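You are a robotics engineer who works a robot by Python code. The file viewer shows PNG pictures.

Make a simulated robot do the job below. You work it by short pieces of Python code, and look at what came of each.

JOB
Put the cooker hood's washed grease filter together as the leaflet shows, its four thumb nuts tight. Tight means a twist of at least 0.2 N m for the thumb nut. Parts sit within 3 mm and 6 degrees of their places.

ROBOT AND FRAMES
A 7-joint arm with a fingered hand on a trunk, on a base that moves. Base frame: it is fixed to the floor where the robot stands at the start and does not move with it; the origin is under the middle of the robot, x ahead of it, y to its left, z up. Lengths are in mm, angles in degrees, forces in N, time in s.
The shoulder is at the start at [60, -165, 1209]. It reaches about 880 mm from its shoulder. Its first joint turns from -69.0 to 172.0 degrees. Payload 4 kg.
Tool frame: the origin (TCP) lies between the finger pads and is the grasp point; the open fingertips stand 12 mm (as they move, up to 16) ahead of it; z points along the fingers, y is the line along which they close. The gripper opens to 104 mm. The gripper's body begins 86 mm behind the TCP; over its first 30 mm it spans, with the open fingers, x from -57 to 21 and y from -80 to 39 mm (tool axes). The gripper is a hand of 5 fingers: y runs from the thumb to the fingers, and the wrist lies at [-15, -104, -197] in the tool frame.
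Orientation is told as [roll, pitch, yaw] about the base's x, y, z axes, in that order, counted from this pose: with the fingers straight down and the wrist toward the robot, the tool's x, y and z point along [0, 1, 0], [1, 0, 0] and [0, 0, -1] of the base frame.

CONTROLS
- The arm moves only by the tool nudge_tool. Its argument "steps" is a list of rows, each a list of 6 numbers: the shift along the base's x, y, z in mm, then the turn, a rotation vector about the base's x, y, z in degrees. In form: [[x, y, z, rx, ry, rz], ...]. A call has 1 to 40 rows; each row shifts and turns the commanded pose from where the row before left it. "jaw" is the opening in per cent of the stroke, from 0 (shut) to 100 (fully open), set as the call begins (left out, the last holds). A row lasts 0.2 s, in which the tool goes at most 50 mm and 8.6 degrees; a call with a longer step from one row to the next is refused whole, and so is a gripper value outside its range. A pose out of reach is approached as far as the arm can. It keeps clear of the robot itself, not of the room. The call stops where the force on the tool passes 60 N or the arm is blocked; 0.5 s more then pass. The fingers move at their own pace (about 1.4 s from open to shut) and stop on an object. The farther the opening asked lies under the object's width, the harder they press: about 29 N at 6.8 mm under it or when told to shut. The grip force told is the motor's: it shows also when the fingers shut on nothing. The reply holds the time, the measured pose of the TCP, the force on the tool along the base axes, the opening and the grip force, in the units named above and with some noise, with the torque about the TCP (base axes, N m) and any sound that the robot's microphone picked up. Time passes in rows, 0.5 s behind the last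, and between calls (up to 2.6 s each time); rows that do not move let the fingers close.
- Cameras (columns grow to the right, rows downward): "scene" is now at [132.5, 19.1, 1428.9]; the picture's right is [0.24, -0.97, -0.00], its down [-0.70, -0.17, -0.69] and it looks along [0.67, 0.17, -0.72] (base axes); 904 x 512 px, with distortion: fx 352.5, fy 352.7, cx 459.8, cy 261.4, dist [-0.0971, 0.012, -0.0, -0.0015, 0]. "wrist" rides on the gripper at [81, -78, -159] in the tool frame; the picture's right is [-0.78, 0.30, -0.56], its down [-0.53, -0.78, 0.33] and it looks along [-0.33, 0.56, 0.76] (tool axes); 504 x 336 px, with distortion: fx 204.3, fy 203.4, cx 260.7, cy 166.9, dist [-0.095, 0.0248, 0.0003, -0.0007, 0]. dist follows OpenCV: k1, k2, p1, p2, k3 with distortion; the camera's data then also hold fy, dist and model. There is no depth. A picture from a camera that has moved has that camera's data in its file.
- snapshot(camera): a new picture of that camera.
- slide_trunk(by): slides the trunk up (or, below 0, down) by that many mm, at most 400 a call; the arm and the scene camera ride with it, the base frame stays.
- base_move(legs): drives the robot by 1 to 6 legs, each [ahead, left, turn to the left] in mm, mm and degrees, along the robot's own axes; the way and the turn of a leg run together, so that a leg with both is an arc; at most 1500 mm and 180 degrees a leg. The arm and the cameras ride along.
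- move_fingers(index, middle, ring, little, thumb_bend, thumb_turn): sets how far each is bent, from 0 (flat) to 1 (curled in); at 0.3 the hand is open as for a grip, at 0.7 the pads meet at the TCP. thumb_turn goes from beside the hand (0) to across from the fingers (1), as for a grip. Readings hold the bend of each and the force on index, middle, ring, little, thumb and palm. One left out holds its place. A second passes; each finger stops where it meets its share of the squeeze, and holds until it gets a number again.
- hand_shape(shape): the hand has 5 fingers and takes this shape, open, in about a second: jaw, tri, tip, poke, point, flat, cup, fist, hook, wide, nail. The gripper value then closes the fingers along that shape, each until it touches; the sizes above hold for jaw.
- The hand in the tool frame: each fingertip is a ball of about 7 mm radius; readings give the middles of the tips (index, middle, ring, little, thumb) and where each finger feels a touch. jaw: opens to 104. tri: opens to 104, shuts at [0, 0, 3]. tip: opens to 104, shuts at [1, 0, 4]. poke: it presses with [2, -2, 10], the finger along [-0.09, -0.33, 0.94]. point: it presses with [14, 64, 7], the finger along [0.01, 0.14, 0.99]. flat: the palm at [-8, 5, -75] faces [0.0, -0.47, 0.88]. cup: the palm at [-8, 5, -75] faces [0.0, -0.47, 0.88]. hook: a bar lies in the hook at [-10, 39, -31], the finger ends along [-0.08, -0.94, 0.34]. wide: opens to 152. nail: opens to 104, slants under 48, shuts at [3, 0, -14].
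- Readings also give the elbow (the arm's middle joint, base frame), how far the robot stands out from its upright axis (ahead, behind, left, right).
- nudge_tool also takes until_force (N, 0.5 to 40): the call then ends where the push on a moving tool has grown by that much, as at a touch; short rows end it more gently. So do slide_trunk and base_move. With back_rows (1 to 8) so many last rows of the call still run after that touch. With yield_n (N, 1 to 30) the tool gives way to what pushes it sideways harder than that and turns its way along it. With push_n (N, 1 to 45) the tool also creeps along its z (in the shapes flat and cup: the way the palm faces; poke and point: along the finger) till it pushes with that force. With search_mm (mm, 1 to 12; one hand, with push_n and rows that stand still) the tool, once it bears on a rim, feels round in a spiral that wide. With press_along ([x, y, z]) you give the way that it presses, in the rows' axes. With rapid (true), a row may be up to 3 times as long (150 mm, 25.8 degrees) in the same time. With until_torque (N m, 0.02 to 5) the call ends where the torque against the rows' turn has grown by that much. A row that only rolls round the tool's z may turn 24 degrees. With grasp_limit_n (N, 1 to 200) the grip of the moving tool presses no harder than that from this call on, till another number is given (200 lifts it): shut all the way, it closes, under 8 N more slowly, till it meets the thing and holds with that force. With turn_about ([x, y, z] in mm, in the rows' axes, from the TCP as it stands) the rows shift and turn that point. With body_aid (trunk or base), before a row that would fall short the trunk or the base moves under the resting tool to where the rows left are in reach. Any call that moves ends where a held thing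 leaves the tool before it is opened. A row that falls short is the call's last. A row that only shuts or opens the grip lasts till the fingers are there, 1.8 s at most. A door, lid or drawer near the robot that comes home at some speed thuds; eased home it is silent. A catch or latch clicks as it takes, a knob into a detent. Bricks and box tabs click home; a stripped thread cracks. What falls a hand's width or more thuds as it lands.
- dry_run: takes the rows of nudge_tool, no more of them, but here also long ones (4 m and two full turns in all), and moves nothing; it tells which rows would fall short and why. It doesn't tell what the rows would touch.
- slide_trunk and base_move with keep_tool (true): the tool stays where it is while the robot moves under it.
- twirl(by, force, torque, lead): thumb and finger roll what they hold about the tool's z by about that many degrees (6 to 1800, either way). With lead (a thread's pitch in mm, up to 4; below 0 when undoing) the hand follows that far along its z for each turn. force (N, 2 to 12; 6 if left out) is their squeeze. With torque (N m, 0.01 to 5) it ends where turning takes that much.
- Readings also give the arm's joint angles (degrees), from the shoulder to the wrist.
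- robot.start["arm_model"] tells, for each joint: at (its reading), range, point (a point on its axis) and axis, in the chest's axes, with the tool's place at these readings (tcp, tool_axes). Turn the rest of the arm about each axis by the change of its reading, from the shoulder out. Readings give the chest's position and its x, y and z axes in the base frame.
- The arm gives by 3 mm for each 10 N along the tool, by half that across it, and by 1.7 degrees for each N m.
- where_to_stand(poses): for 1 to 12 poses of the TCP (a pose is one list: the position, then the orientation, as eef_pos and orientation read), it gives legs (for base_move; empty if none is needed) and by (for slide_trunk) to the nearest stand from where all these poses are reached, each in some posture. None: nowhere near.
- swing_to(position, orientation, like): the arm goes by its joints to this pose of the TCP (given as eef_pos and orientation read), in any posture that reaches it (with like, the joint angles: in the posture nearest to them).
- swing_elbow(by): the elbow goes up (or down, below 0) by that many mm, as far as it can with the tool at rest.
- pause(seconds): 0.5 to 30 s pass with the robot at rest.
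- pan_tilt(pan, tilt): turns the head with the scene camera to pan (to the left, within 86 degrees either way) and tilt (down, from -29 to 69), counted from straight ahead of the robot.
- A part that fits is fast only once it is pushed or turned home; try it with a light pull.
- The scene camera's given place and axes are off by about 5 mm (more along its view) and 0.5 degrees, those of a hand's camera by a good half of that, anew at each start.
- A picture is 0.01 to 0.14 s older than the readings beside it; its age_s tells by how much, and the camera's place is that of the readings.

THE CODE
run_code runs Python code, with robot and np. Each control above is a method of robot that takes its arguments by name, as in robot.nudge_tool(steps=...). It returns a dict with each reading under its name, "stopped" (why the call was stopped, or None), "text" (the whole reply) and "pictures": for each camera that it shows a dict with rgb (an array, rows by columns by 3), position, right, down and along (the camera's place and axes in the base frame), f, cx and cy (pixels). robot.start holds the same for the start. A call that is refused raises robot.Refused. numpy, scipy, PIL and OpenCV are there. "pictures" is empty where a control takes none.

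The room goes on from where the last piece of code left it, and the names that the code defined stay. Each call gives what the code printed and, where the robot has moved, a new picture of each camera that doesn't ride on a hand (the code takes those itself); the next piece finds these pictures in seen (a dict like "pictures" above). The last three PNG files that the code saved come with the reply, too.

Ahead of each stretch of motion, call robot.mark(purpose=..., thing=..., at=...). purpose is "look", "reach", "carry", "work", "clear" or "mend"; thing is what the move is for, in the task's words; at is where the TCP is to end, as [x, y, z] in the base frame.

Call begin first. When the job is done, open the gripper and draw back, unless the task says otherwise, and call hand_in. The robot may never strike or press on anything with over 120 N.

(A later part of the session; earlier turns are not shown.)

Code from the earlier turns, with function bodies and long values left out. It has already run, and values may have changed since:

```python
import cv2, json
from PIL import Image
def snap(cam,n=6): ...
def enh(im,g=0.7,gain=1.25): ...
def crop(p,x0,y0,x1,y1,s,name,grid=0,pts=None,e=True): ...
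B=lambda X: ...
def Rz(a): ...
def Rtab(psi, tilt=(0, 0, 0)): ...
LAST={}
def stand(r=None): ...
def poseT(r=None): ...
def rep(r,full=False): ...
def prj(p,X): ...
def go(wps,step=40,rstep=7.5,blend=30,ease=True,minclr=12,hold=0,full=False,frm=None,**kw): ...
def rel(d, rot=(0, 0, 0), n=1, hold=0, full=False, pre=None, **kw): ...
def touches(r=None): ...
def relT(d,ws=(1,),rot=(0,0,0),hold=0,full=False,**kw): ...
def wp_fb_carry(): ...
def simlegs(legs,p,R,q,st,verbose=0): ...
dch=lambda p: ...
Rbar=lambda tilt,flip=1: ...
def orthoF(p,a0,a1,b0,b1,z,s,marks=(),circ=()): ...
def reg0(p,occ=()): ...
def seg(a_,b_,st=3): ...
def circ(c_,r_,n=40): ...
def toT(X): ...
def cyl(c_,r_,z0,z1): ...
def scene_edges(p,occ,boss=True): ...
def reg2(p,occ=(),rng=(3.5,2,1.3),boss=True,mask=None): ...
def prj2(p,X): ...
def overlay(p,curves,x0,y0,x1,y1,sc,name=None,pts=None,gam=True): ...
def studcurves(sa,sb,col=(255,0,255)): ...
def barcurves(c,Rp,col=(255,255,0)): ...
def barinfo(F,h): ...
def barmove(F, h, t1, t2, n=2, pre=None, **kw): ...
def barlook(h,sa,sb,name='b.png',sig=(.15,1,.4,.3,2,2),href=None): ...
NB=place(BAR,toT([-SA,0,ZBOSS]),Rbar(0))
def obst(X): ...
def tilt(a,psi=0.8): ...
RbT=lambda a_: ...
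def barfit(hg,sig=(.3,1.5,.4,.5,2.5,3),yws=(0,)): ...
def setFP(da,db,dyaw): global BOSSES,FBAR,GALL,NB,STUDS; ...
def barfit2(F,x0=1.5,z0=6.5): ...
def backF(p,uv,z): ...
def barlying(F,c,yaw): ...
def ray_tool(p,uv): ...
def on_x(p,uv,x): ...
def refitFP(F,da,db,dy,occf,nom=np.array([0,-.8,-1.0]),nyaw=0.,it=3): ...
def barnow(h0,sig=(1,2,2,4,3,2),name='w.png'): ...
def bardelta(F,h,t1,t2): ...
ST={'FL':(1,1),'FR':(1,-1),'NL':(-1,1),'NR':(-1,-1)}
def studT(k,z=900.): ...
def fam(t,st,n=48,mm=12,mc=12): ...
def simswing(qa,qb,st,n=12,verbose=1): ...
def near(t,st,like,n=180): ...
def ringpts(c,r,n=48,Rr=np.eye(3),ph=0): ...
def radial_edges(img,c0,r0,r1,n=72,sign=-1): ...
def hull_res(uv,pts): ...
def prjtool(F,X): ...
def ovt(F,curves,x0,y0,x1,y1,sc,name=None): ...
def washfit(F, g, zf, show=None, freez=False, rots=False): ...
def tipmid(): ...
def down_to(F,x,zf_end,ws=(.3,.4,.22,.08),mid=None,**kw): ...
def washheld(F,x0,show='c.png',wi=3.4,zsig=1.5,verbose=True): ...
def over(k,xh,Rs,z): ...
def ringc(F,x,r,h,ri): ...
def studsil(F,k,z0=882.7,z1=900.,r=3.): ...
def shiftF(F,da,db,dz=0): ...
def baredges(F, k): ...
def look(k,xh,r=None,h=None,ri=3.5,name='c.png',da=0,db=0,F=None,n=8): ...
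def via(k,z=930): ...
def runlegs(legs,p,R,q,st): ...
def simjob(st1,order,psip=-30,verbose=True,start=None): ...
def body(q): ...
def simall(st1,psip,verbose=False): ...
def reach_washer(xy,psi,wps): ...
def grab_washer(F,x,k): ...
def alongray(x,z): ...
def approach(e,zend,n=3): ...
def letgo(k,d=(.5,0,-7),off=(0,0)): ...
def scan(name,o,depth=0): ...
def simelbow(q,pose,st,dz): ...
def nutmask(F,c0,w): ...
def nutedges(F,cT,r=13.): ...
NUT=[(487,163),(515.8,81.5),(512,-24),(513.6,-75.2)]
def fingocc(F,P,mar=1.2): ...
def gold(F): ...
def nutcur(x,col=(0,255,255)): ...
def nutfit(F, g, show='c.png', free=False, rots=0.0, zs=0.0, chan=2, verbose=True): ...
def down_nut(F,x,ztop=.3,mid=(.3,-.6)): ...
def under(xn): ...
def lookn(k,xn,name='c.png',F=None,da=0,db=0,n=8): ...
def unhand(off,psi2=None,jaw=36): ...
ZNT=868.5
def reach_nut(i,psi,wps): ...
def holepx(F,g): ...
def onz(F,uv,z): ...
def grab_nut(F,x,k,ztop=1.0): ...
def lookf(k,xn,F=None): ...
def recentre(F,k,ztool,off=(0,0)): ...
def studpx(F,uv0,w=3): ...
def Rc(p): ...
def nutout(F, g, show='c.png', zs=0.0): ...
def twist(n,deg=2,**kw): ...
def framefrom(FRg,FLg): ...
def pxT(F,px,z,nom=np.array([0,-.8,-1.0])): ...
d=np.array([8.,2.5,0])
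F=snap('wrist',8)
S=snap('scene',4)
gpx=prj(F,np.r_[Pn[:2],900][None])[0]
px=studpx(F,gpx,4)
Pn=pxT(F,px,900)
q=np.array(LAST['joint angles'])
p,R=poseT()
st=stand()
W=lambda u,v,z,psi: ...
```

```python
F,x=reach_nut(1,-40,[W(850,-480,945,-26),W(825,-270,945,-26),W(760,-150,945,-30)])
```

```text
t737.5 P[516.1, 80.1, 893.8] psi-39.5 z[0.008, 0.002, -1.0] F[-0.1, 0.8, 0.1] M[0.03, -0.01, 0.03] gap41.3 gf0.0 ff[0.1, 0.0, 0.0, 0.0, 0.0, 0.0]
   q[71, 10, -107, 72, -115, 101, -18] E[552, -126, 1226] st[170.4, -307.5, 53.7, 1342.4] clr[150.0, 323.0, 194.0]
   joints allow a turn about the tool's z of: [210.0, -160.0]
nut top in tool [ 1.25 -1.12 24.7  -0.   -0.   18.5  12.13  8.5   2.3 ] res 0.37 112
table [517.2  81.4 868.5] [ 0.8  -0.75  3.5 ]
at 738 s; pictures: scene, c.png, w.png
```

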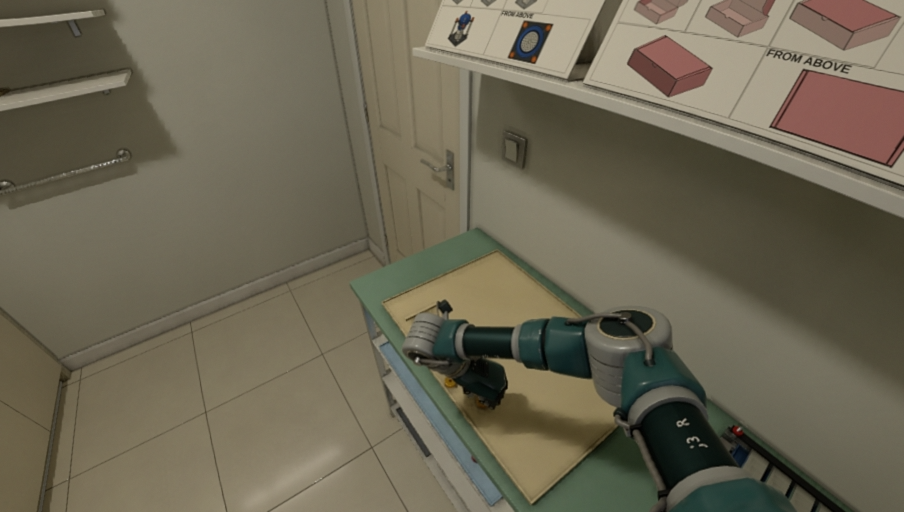

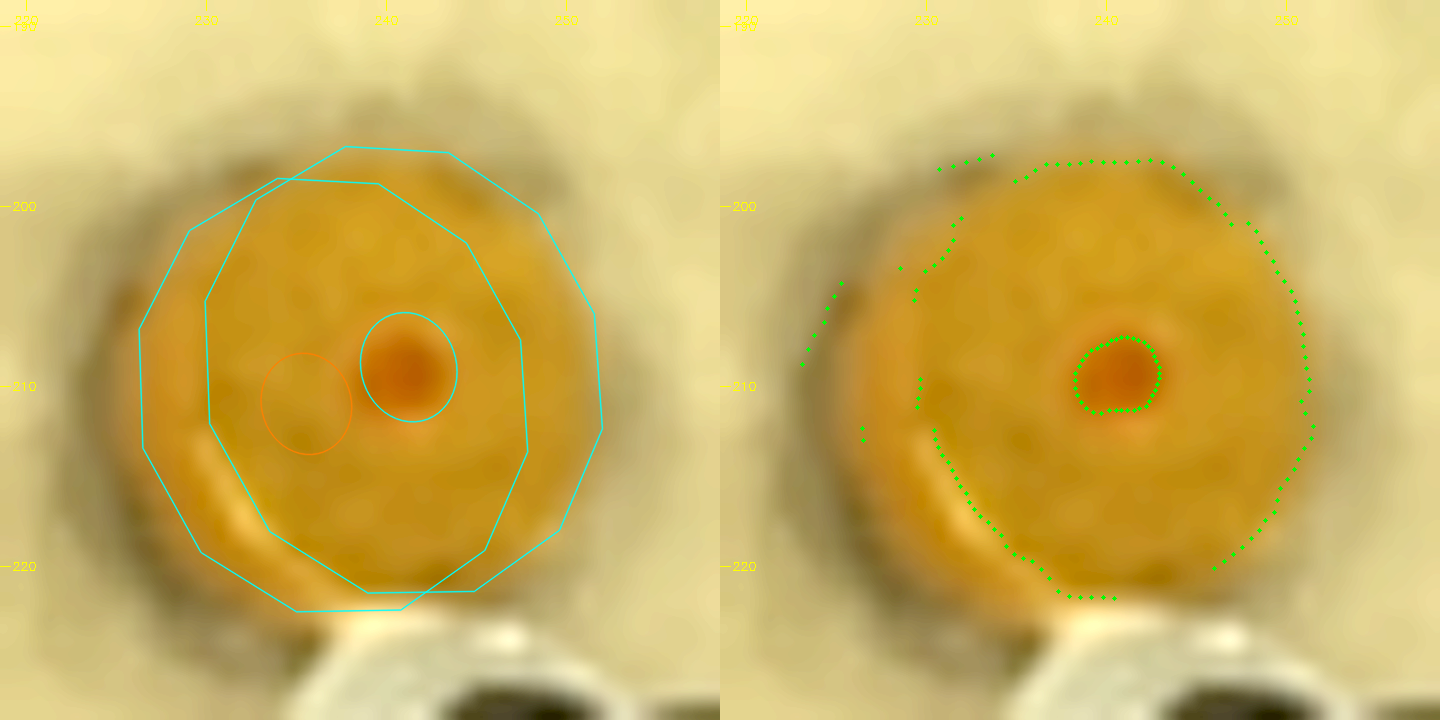

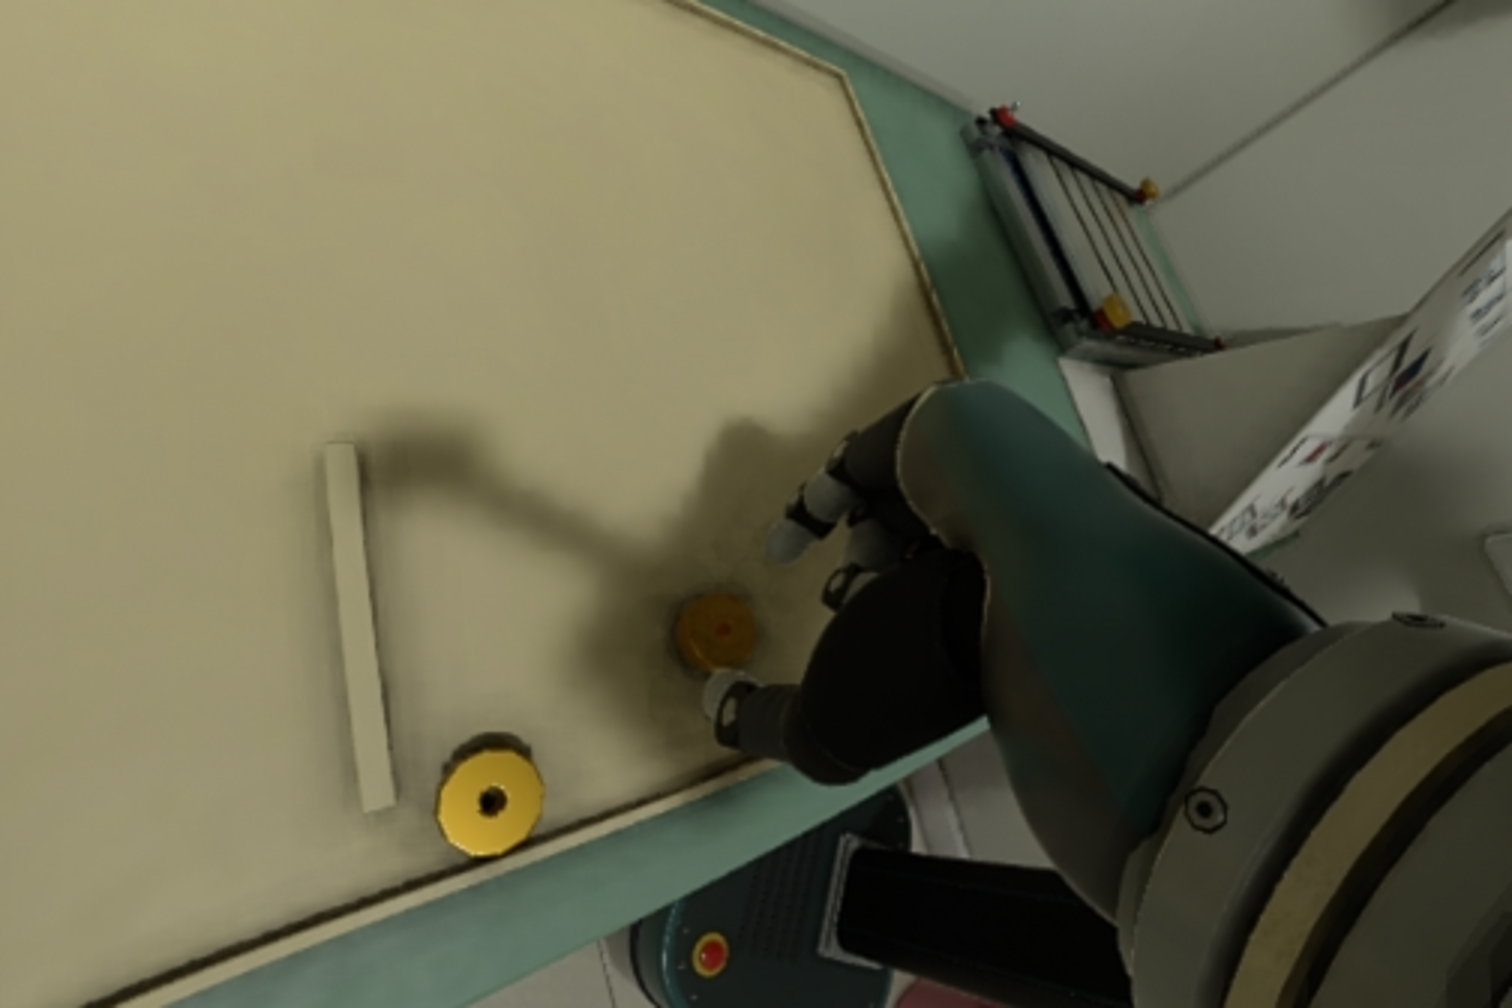

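```python
FN0=F
z0=np.zeros(3)
print('nut0',pxT(F,(163.6,267.3),868,z0).round(1),'stick',[pxT(F,u_,861,z0).round(1).tolist() for u_ in [(121,270.5),(131.5,268.5),(108.5,148),(117.5,148)]])
print('rim top inner',[pxT(F,u_,860,z0).round(1).tolist() for u_ in [(100,305.5),(140,292.5),(200,272)]],'outer',[pxT(F,u_,860,z0).round(1).tolist() for u_ in [(100,311),(140,297.5),(200,276)]])
crop(F,100,235,210,315,12,'d.png',grid=10)
c_=onz(F,(240.5,209.5),25.5);print(c_);x[:2]=c_[:2]
F,xn=grab_nut(F,x,'NR')
```

```text
nut0 [487.2 161.4 868. ] stick [[493.8, 189.2, 861.0], [493.0, 182.4, 861.0], [592.2, 187.7, 861.0], [592.0, 181.1, 861.0]]
rim top inner [[475.5, 204.1, 860.0], [474.3, 179.5, 860.0], [472.8, 132.5, 860.0]] outer [[472.1, 204.4, 860.0], [470.9, 180.1, 860.0], [469.6, 133.3, 860.0]]
[ 1.42148757 -1.75125917 25.5       ]
t739.4 P[516.6, 80.4, 869.5] psi-39.5 z[0.008, 0.002, -1.0] F[0.1, 0.6, 0.0] M[0.02, 0.03, 0.0] gap41.3 gf0.1 ff[0.0, 0.1, 0.1, 0.0, 0.0, 0.0]
   q[69, 8, -108, 68, -116, 98, -19] E[545, -125, 1218] st[170.3, -307.4, 53.7, 1342.4] clr[149.0, 333.0, 210.0]
   joints allow a turn about the tool's z of: [210.0, -160.0]
   tips[[0.5, 26.1, 4.0], [-7.8, -3.6, -46.9], [-25.4, -7.1, -55.5], [-35.8, -8.1, -62.1], [1.1, -27.6, 3.0]] bend[0.55, 0.93, 0.95, 0.96, 0.54, 1.0]
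[None, None, None, None, None]
before [254.6 205.4] [ 0.01 -1.54  1.  ]
t741.3 P[516.4, 80.6, 869.8] psi-39.5 z[0.008, 0.002, -1.0] F[0.7, 0.0, -0.5] M[-0.03, 0.0, 0.0] gap24.3 gf7.7 ff[5.7, 0.1, 0.0, 0.0, 5.6, 0.0]
   q[69, 8, -108, 68, -116, 98, -19] E[545, -122, 1218] st[170.3, -307.3, 53.7, 1342.4] clr[149.0, 333.0, 210.0]
   mean force: [0.06, 0.05, 0.18] / touch: [[-0.4, 13.8, 4.3], -, -, -, [0.1, -12.0, 1.9]] / joints allow a turn about the tool's z of: [210.0, -160.0]
t742.5 P[516.9, 80.9, 893.2] psi-39.5 z[0.008, 0.002, -1.0] F[0.2, -0.4, -0.4] M[-0.0, -0.02, 0.01] gap25.1 gf7.9 ff[6.4, 0.0, 0.1, 0.0, 6.5, 0.0]
   q[71, 10, -107, 71, -115, 101, -18] E[556, -126, 1230] st[170.3, -307.4, 53.7, 1342.4] clr[151.0, 324.0, 195.0]
   touch: [[-0.4, 12.5, 3.7], -, -, -, [2.2, -13.3, 1.8]] / joints allow a turn about the tool's z of: [210.0, -160.0]
   tips[[1.2, 17.7, 3.6], [-7.8, -2.9, -57.7], [-24.4, -4.7, -64.9], [-36.7, -6.3, -70.8], [0.2, -17.3, 2.0]] bend[0.62, 1.0, 1.0, 1.0, 0.61, 1.0]
held [254.6 204. ] [ 0.53 -0.22  1.    0.    0.   20.  ]
at 743 s; pictures: scene, d.png, c.png
```

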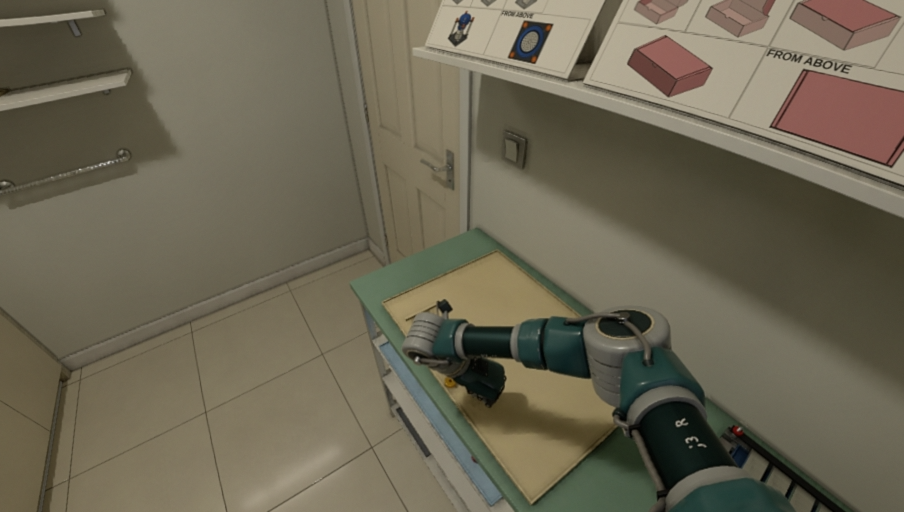

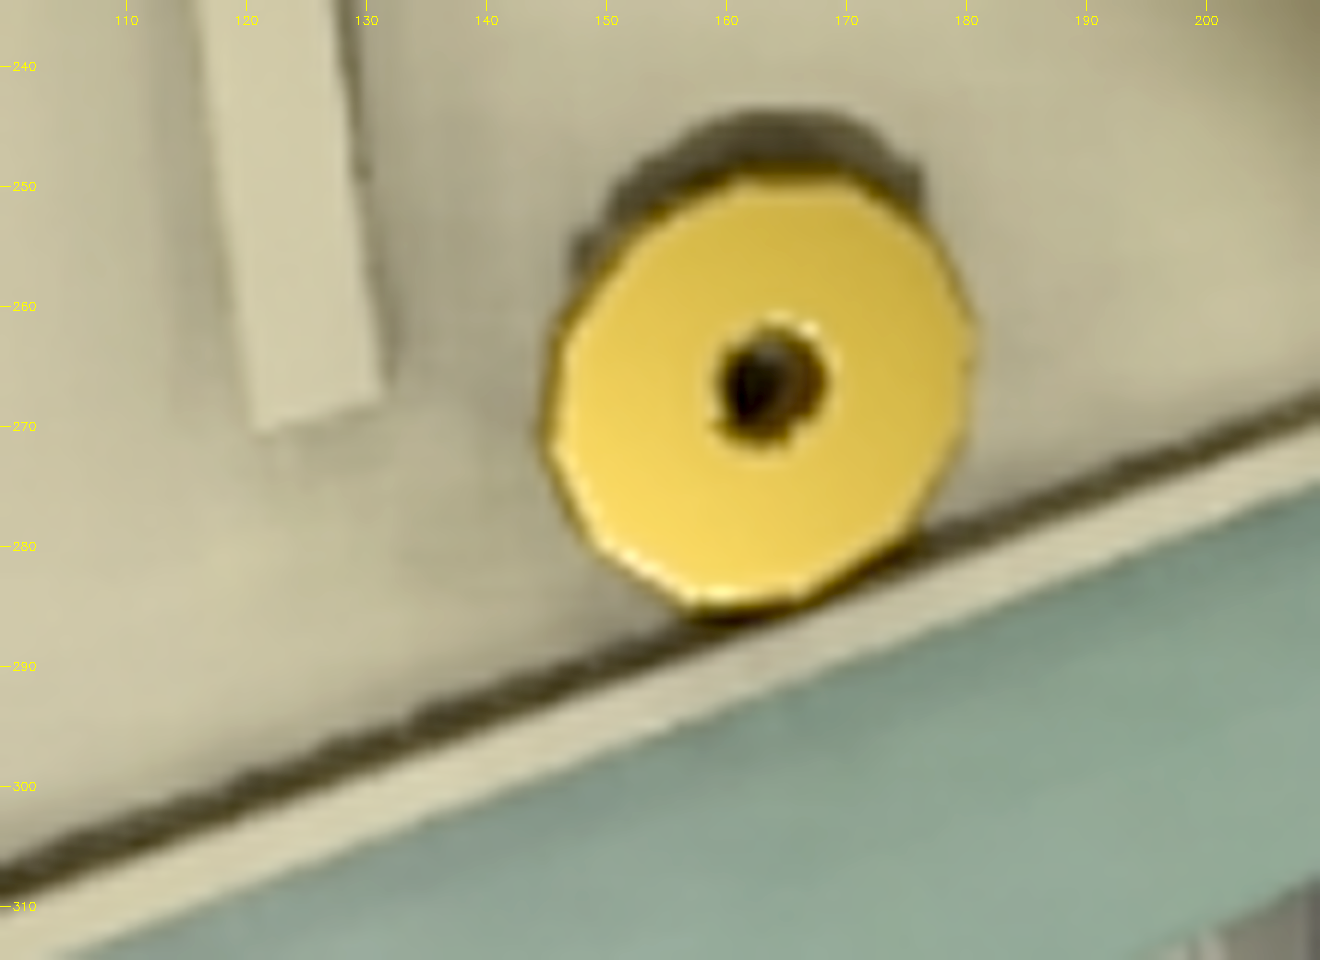

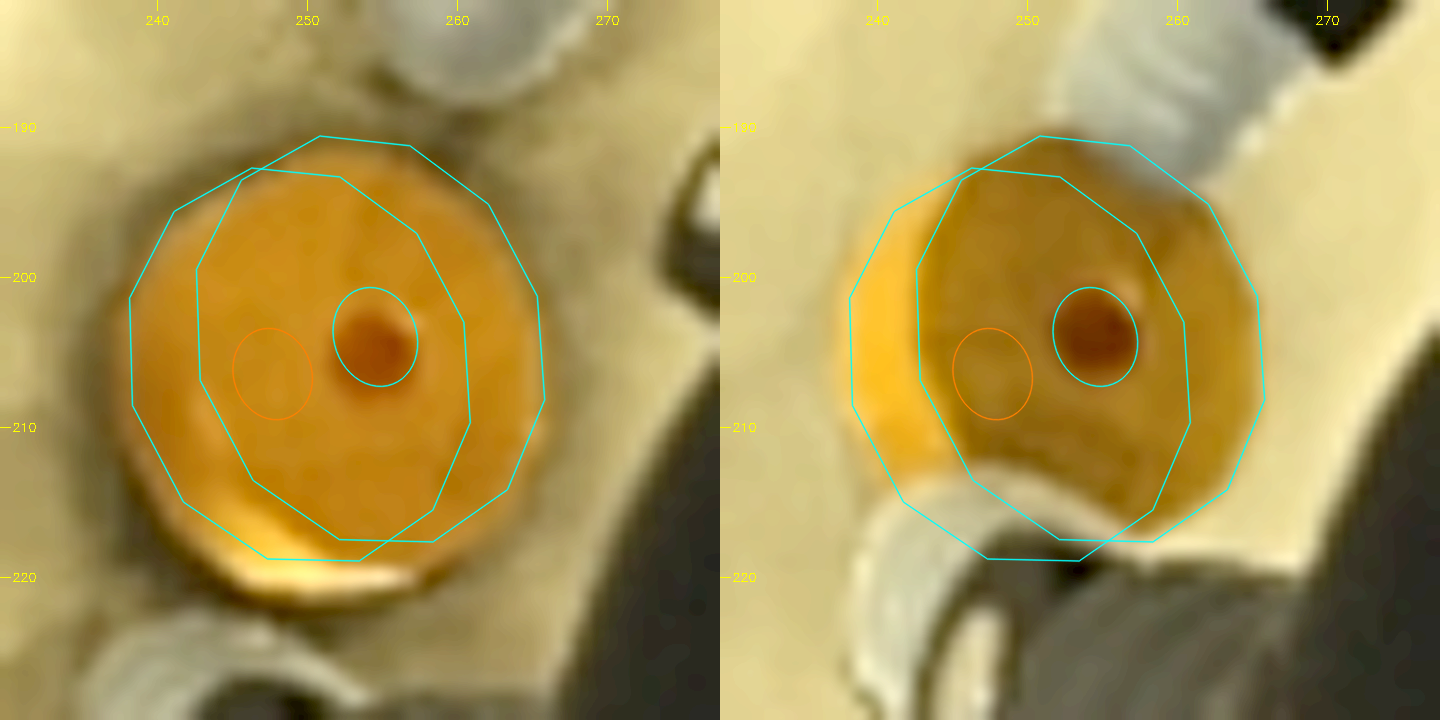

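```python
xn=np.r_[onz(F,[254.6,204.0],1.8),0,0,20];print(xn)
Rs=Rtab(-132);p,R=poseT()
robot.mark(purpose='carry',thing='thumb nut',at=B(over('NR',under(xn),Rs,894)).tolist())
go([(p+[12,-12,40],R),W(745,-150,945,-85),W(765,-300,945,-112),W(735,-540,945,-128),(over('NR',under(xn),Rs,924),Rs)],blend=30,minclr=10)
F,e=lookn('NR',xn)
Image.fromarray(F['rgb']).resize((1512,1008),Image.BICUBIC).save('w.png');print(holepx(F,xn[:3]),touches())
```

```text
[ 0.07177698  0.14783399  1.8         0.          0.         20.        ]
t747.9 P[682.3, -606.6, 938.7] psi-132.2 z[-0.006, 0.001, -1.0] F[0.7, 0.1, 0.6] M[-0.02, -0.03, -0.01] gap22.7 gf8.2 ff[6.4, 0.0, 0.0, 0.1, 6.4, 0.0]
   q[63, 108, -113, 94, -91, 78, -9] E[552, -620, 1374] st[170.6, -313.7, 53.7, 1344.8] clr[30.0, 72.0, 107.0]
   touch: [[-2.0, 12.9, 4.7], -, -, -, [0.5, -12.5, 2.6]] / joints allow a turn about the tool's z of: [360.0, -90.0]
reg2 [ 1.38 -1.27 -2.89  0.    0.   -0.08] 122 0.41 tool in frame [-101.66 -149.52  936.1 ]
bar edges [[-0.6, 0.37, 24.0], [1.2, 0.3, 44.0]]  underside - stud [ 0.71  0.34 21.8 ]
[254.55 203.85] [[-2.0, 12.9, 4.7], None, None, None, [0.5, -12.5, 2.6]]
at 748 s; pictures: scene, c.png, w.png
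```

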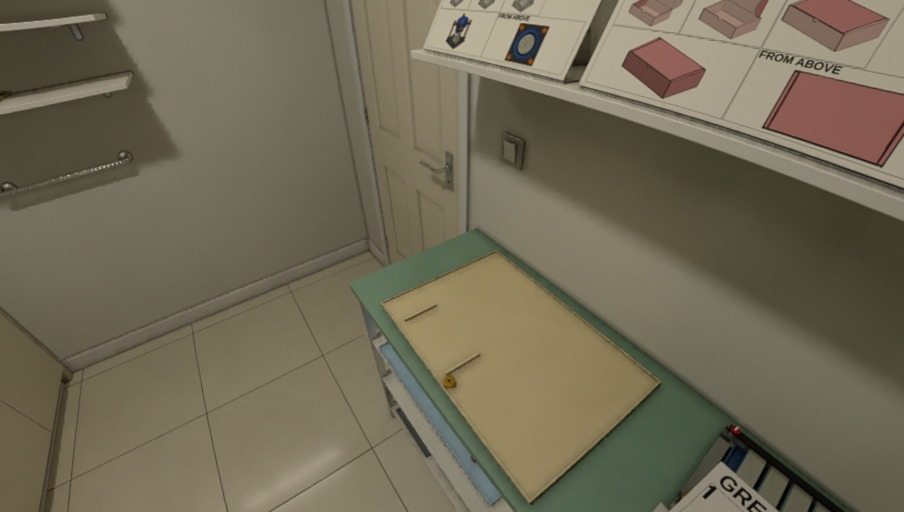

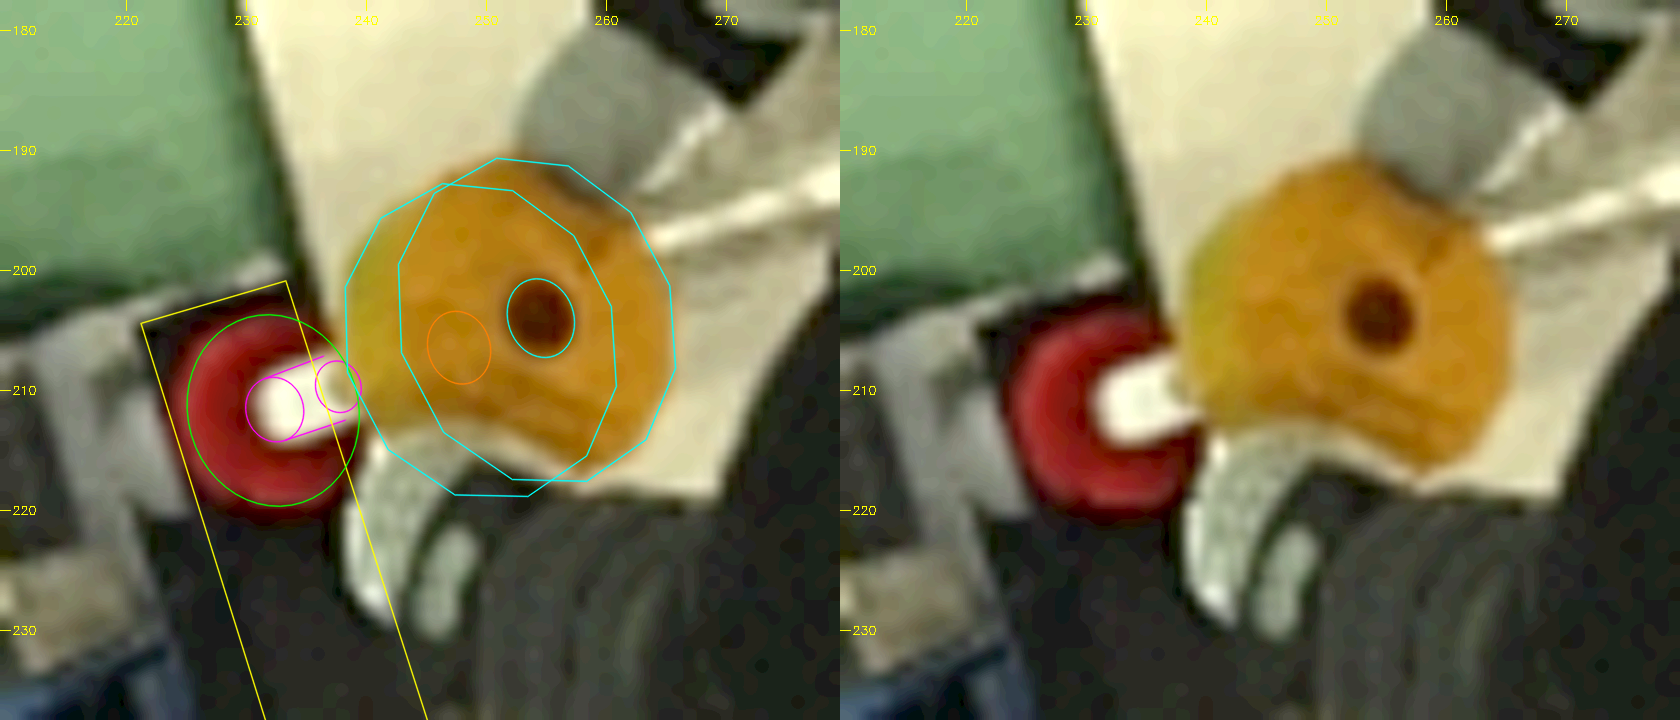

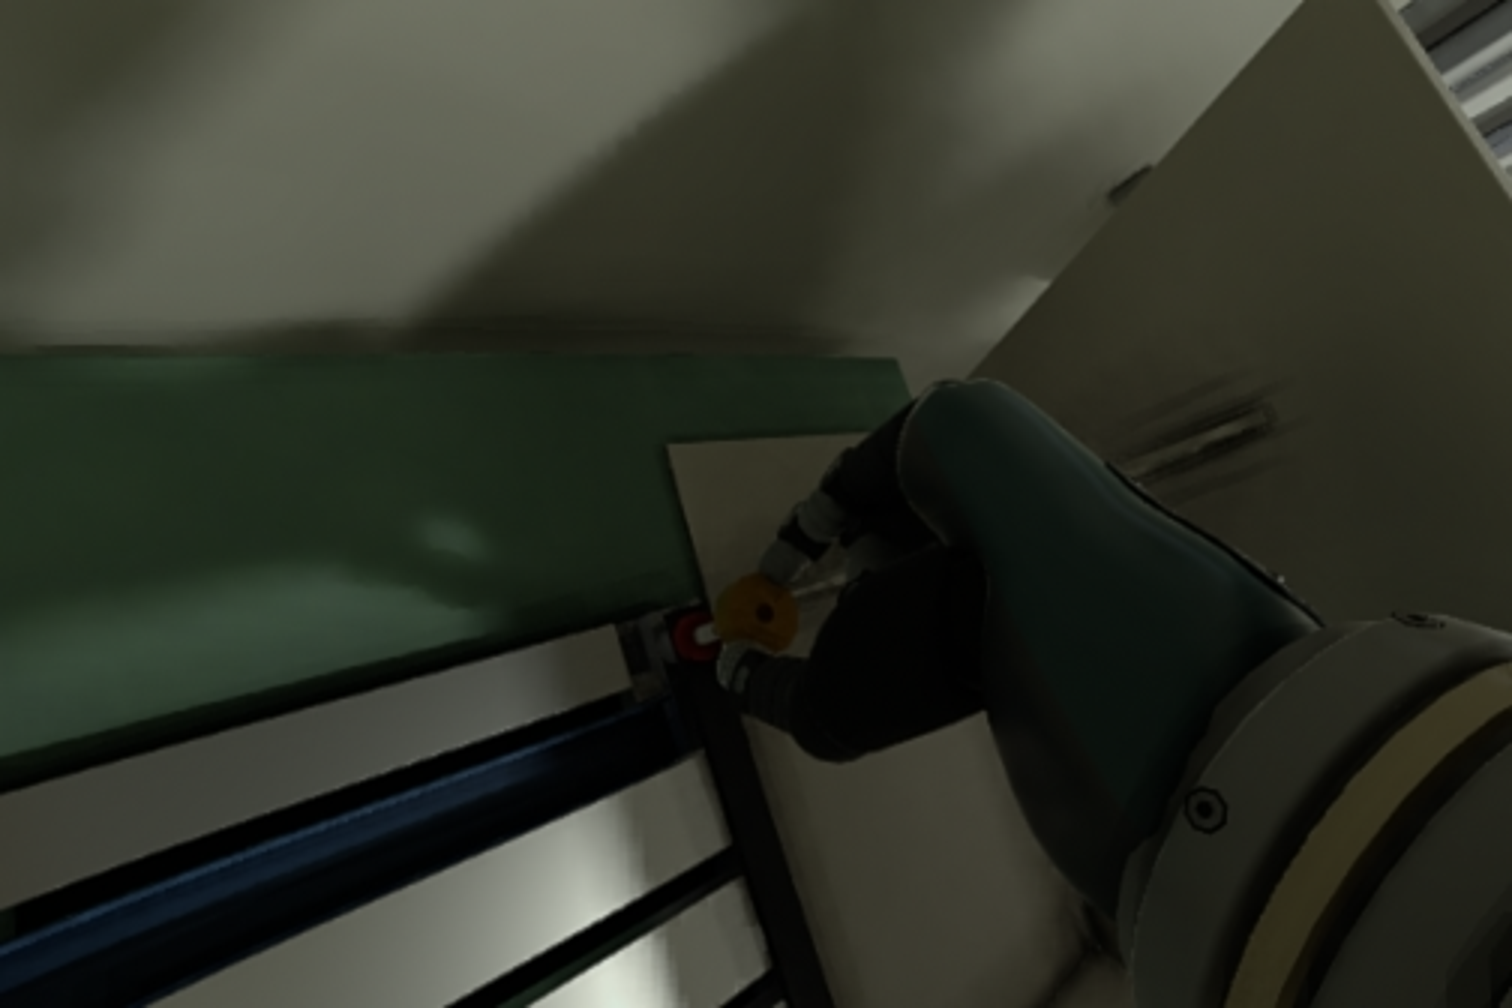

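```python
approach(e,4);F,e=lookn('NR',xn)
```

```text
t749.0 P[681.3, -607.1, 919.4] psi-132.2 z[-0.007, -0.0, -1.0] F[-0.5, 0.4, 0.4] M[0.01, 0.01, -0.03] gap22.7 gf8.0 ff[6.3, 0.0, 0.0, 0.0, 6.4, 0.1]
   q[62, 105, -116, 92, -90, 74, -9] E[561, -611, 1371] st[170.8, -313.6, 53.7, 1344.8] clr[25.0, 81.0, 101.0]
   touch: [[-0.9, 12.0, 4.3], -, -, -, [1.3, -12.4, 3.3]] / joints allow a turn about the tool's z of: [360.0, -90.0]
reg2 [ 0.05 -0.54 -3.14  0.01  0.   -0.08] 113 0.44 tool in frame [-102.4  -150.01  917.8 ]
bar edges [[-0.8, 0.4, 22.0], [1.2, 0.49, 30.0]]  underside - stud [-0.04 -0.16  3.5 ]
at 749 s; pictures: scene, c.png
```

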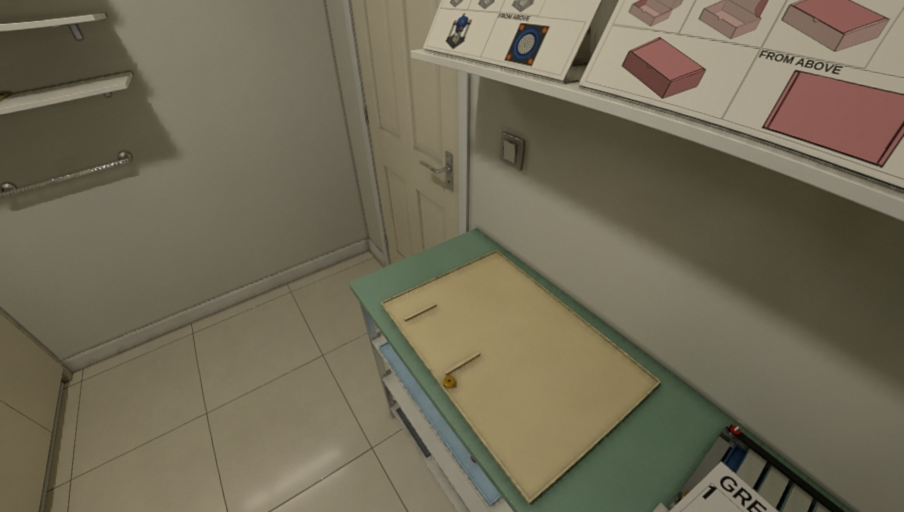

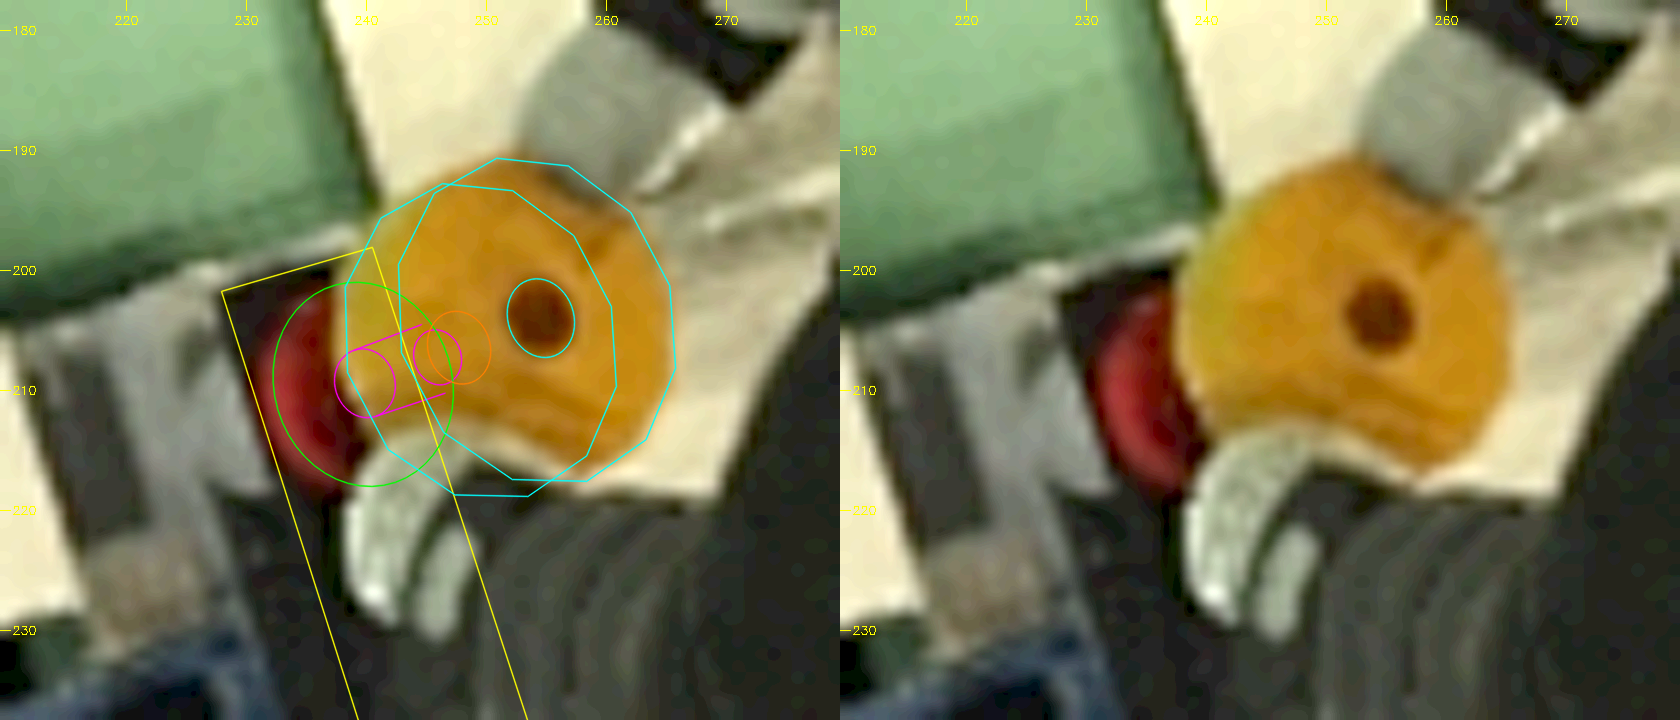

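```python
r=rel([0,.4,-14],n=7,pre=-.8,until_force=2.5,full=True);F,e=lookn('NR',xn);print(holepx(F,xn[:3]))
```

```text
t751.1 P[681.5, -606.5, 910.8] psi-132.2 z[-0.008, 0.002, -1.0] F[-0.7, 0.1, 0.0] M[0.02, 0.01, -0.01] gap20.8 gf7.6 ff[7.1, 0.1, 0.0, 0.0, 6.6, 0.0]
   q[62, 104, -117, 91, -89, 72, -9] E[566, -609, 1367] st[170.4, -313.5, 53.7, 1344.8] clr[21.0, 86.0, 97.0]
   STOP stopped in row 8: the force on the tool changed by as much as was asked; the commanded pose now lies on the row's line, as far along as the tool got
   touch: [[0.1, 12.8, 3.1], -, -, -, [-0.1, -11.7, 3.5]] / joints allow a turn about the tool's z of: [360.0, -90.0] / stopped in row 8: the force on the tool changed by as much as was asked; the commanded pose now lies on the row's line, as far along as the tool got
   tips[[-0.6, 15.4, 2.8], [-8.7, -2.4, -59.2], [-25.5, -3.6, -66.2], [-36.7, -6.3, -70.8], [0.2, -15.5, 2.9]] bend[0.63, 1.0, 1.0, 1.0, 0.63, 1.0]
reg2 [-0.32  0.15 -1.93  0.01  0.01 -0.09] 107 0.41 tool in frame [-101.64 -149.59  907.42]
bar edges [[0.1, 0.42, 20.0], [2.3, 0.47, 28.0]]  underside - stud [ 0.73  0.26 -6.88]
[254.55 204.15]
at 751 s; pictures: scene, c.png
```

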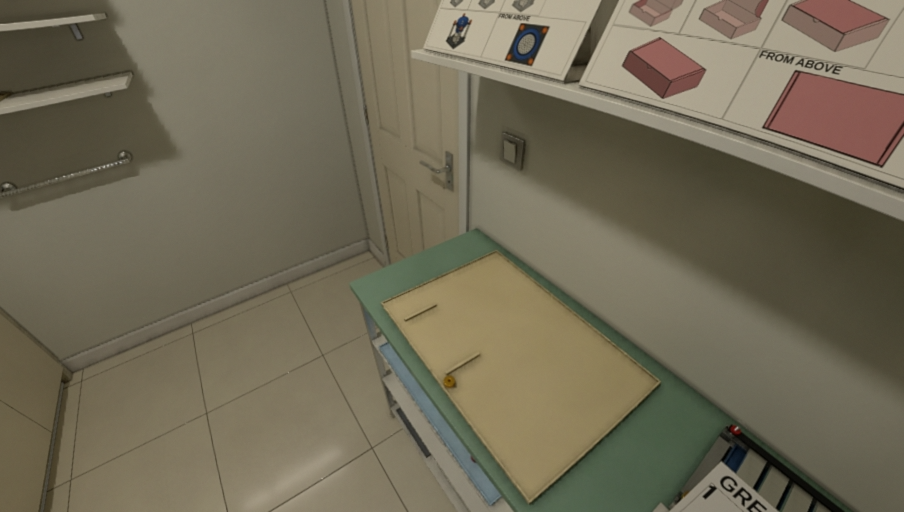

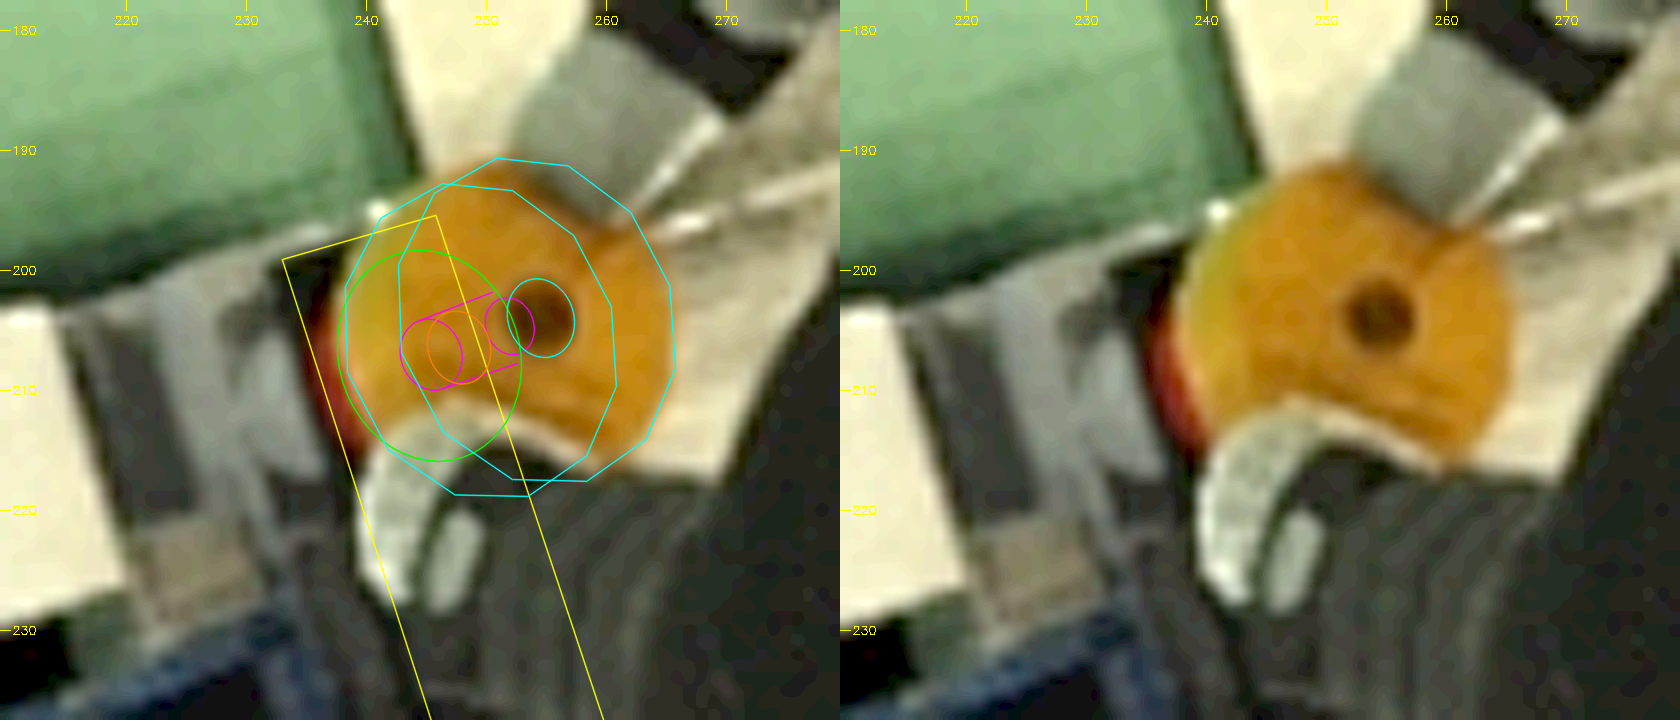

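```python
p,R=poseT();robot.mark(purpose='work',thing='thumb nut',at=B(p+[0,0,-6]).tolist())
r=rep(robot.twirl(by=1080,force=7,lead=2.0),True)
F,e=lookn('NR',xn)
```

```text
t809.7 P[681.4, -606.7, 904.4] psi131.7 z[-0.006, 0.004, -1.0] F[0.9, -0.4, 1.3] M[-0.01, -0.02, -0.01] gap37.8 gf0.1 ff[0.0, 0.0, 0.0, 0.1, 0.0, 0.1]
   q[34, 98, -117, 65, -1, 68, 12] E[596, -579, 1364] st[170.9, -313.9, 53.7, 1345.0] clr[31.0, 5.0, 75.0]
   mean force: [0.2, 0.04, 0.3] / fingers rolled: 1080.0 / strokes: 26
   tips[[0.6, 24.7, 4.1], [-8.1, -3.9, -48.3], [-25.2, -6.5, -54.4], [-35.9, -7.5, -61.6], [-1.2, -25.4, 2.6]] bend[0.56, 0.93, 0.95, 0.96, 0.55, 1.0]
reg2 [ 1.37 -1.32 -1.44 -0.    0.   -0.08] 84 0.31 tool in frame [-101.62 -149.07  902.09]
bar edges [[-0.4, 0.21, 8.0], [-1.7, 0.02, 1.0]]  underside - stud [  0.66   1.   -12.21]
at 810 s; pictures: scene, c.png
```

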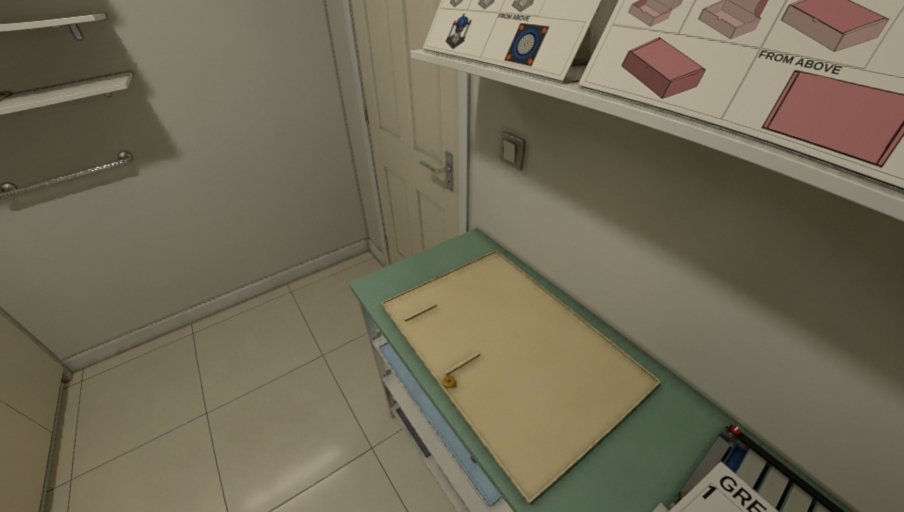

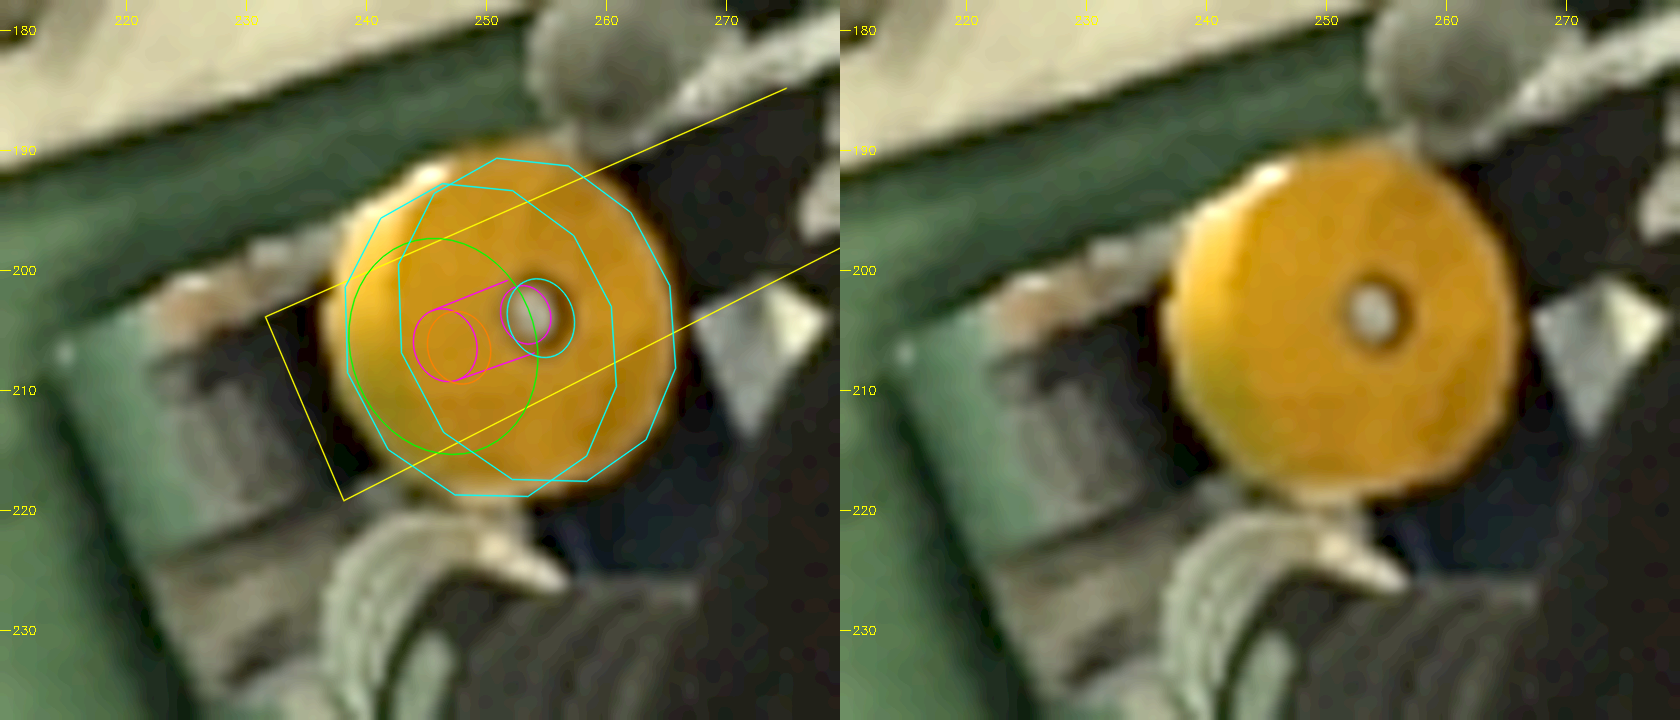

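```python
print(r['text'])
Image.fromarray(enh(cv2.resize(F['rgb'],(1512,1008),interpolation=cv2.INTER_CUBIC))).save('w.png')
q=np.array(LAST['joint angles']);st=stand();pts,rad,P_=body(q);X=pts@Rz(st[2]).T+[st[0],st[1],st[3]]
dl,dw,ds=obst(X)
for nm,d_ in (('leaf',dl),('wall',dw)):
    j=np.argsort(d_-rad)[:4];print(nm,[(int(i),X[i].round().tolist(),round(float(d_[i]-rad[i]))) for i in j])
```

```text
t: 809.7
eef_pos: [741.1, -532.1, 904.4]
orientation: [0.1, -0.4, 137.7]
contact_force: [0.9, -0.3, 1.3]
mean force: [0.2, 0.04, 0.3]
ft_torque: [-0.01, -0.02, -0.01]
finger_gap: 37.8
finger_force: 0.1
shape: tip
bend: [0.56, 0.93, 0.95, 0.96, 0.55, 1.0]
finger forces: [0.0, 0.0, 0.0, 0.1, 0.0, 0.1]
fingertips: [[0.6, 24.7, 4.1], [-8.1, -3.9, -48.3], [-25.2, -6.5, -54.4], [-35.9, -7.5, -61.6], [-1.2, -25.4, 2.6]]
joint angles: [34.3, 97.8, -117.0, 64.9, -1.1, 68.3, 11.7]
elbow: [653.1, -513.9, 1363.9]
trunk travel left (down, up): [-840.0, 70.0]
robot x, y, heading: [196.4, -293.0, 59.6]
stands out: [240.0, 240.0, 240.0, 750.0]
chest position: [202.8, -294.3, 1345.0]
chest axes: [[0.5049, 0.8632, 0.0], [-0.8632, 0.5048, 0.0048], [0.0042, -0.0025, 1.0]]
head pan, tilt: [0.3, 39.5]
fingers rolled: 1080.0
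strokes: 26
leaf [(39, [664.0, -589.0, 903.0], 31), (29, [650.0, -583.0, 937.0], 33), (24, [672.0, -720.0, 1066.0], 33), (25, [655.0, -592.0, 973.0], 36)]
wall [(24, [672.0, -720.0, 1066.0], 5), (15, [761.0, -676.0, 1104.0], 29), (16, [761.0, -676.0, 1104.0], 33), (17, [754.0, -668.0, 1090.0], 41)]
at 810 s; pictures: w.png
```

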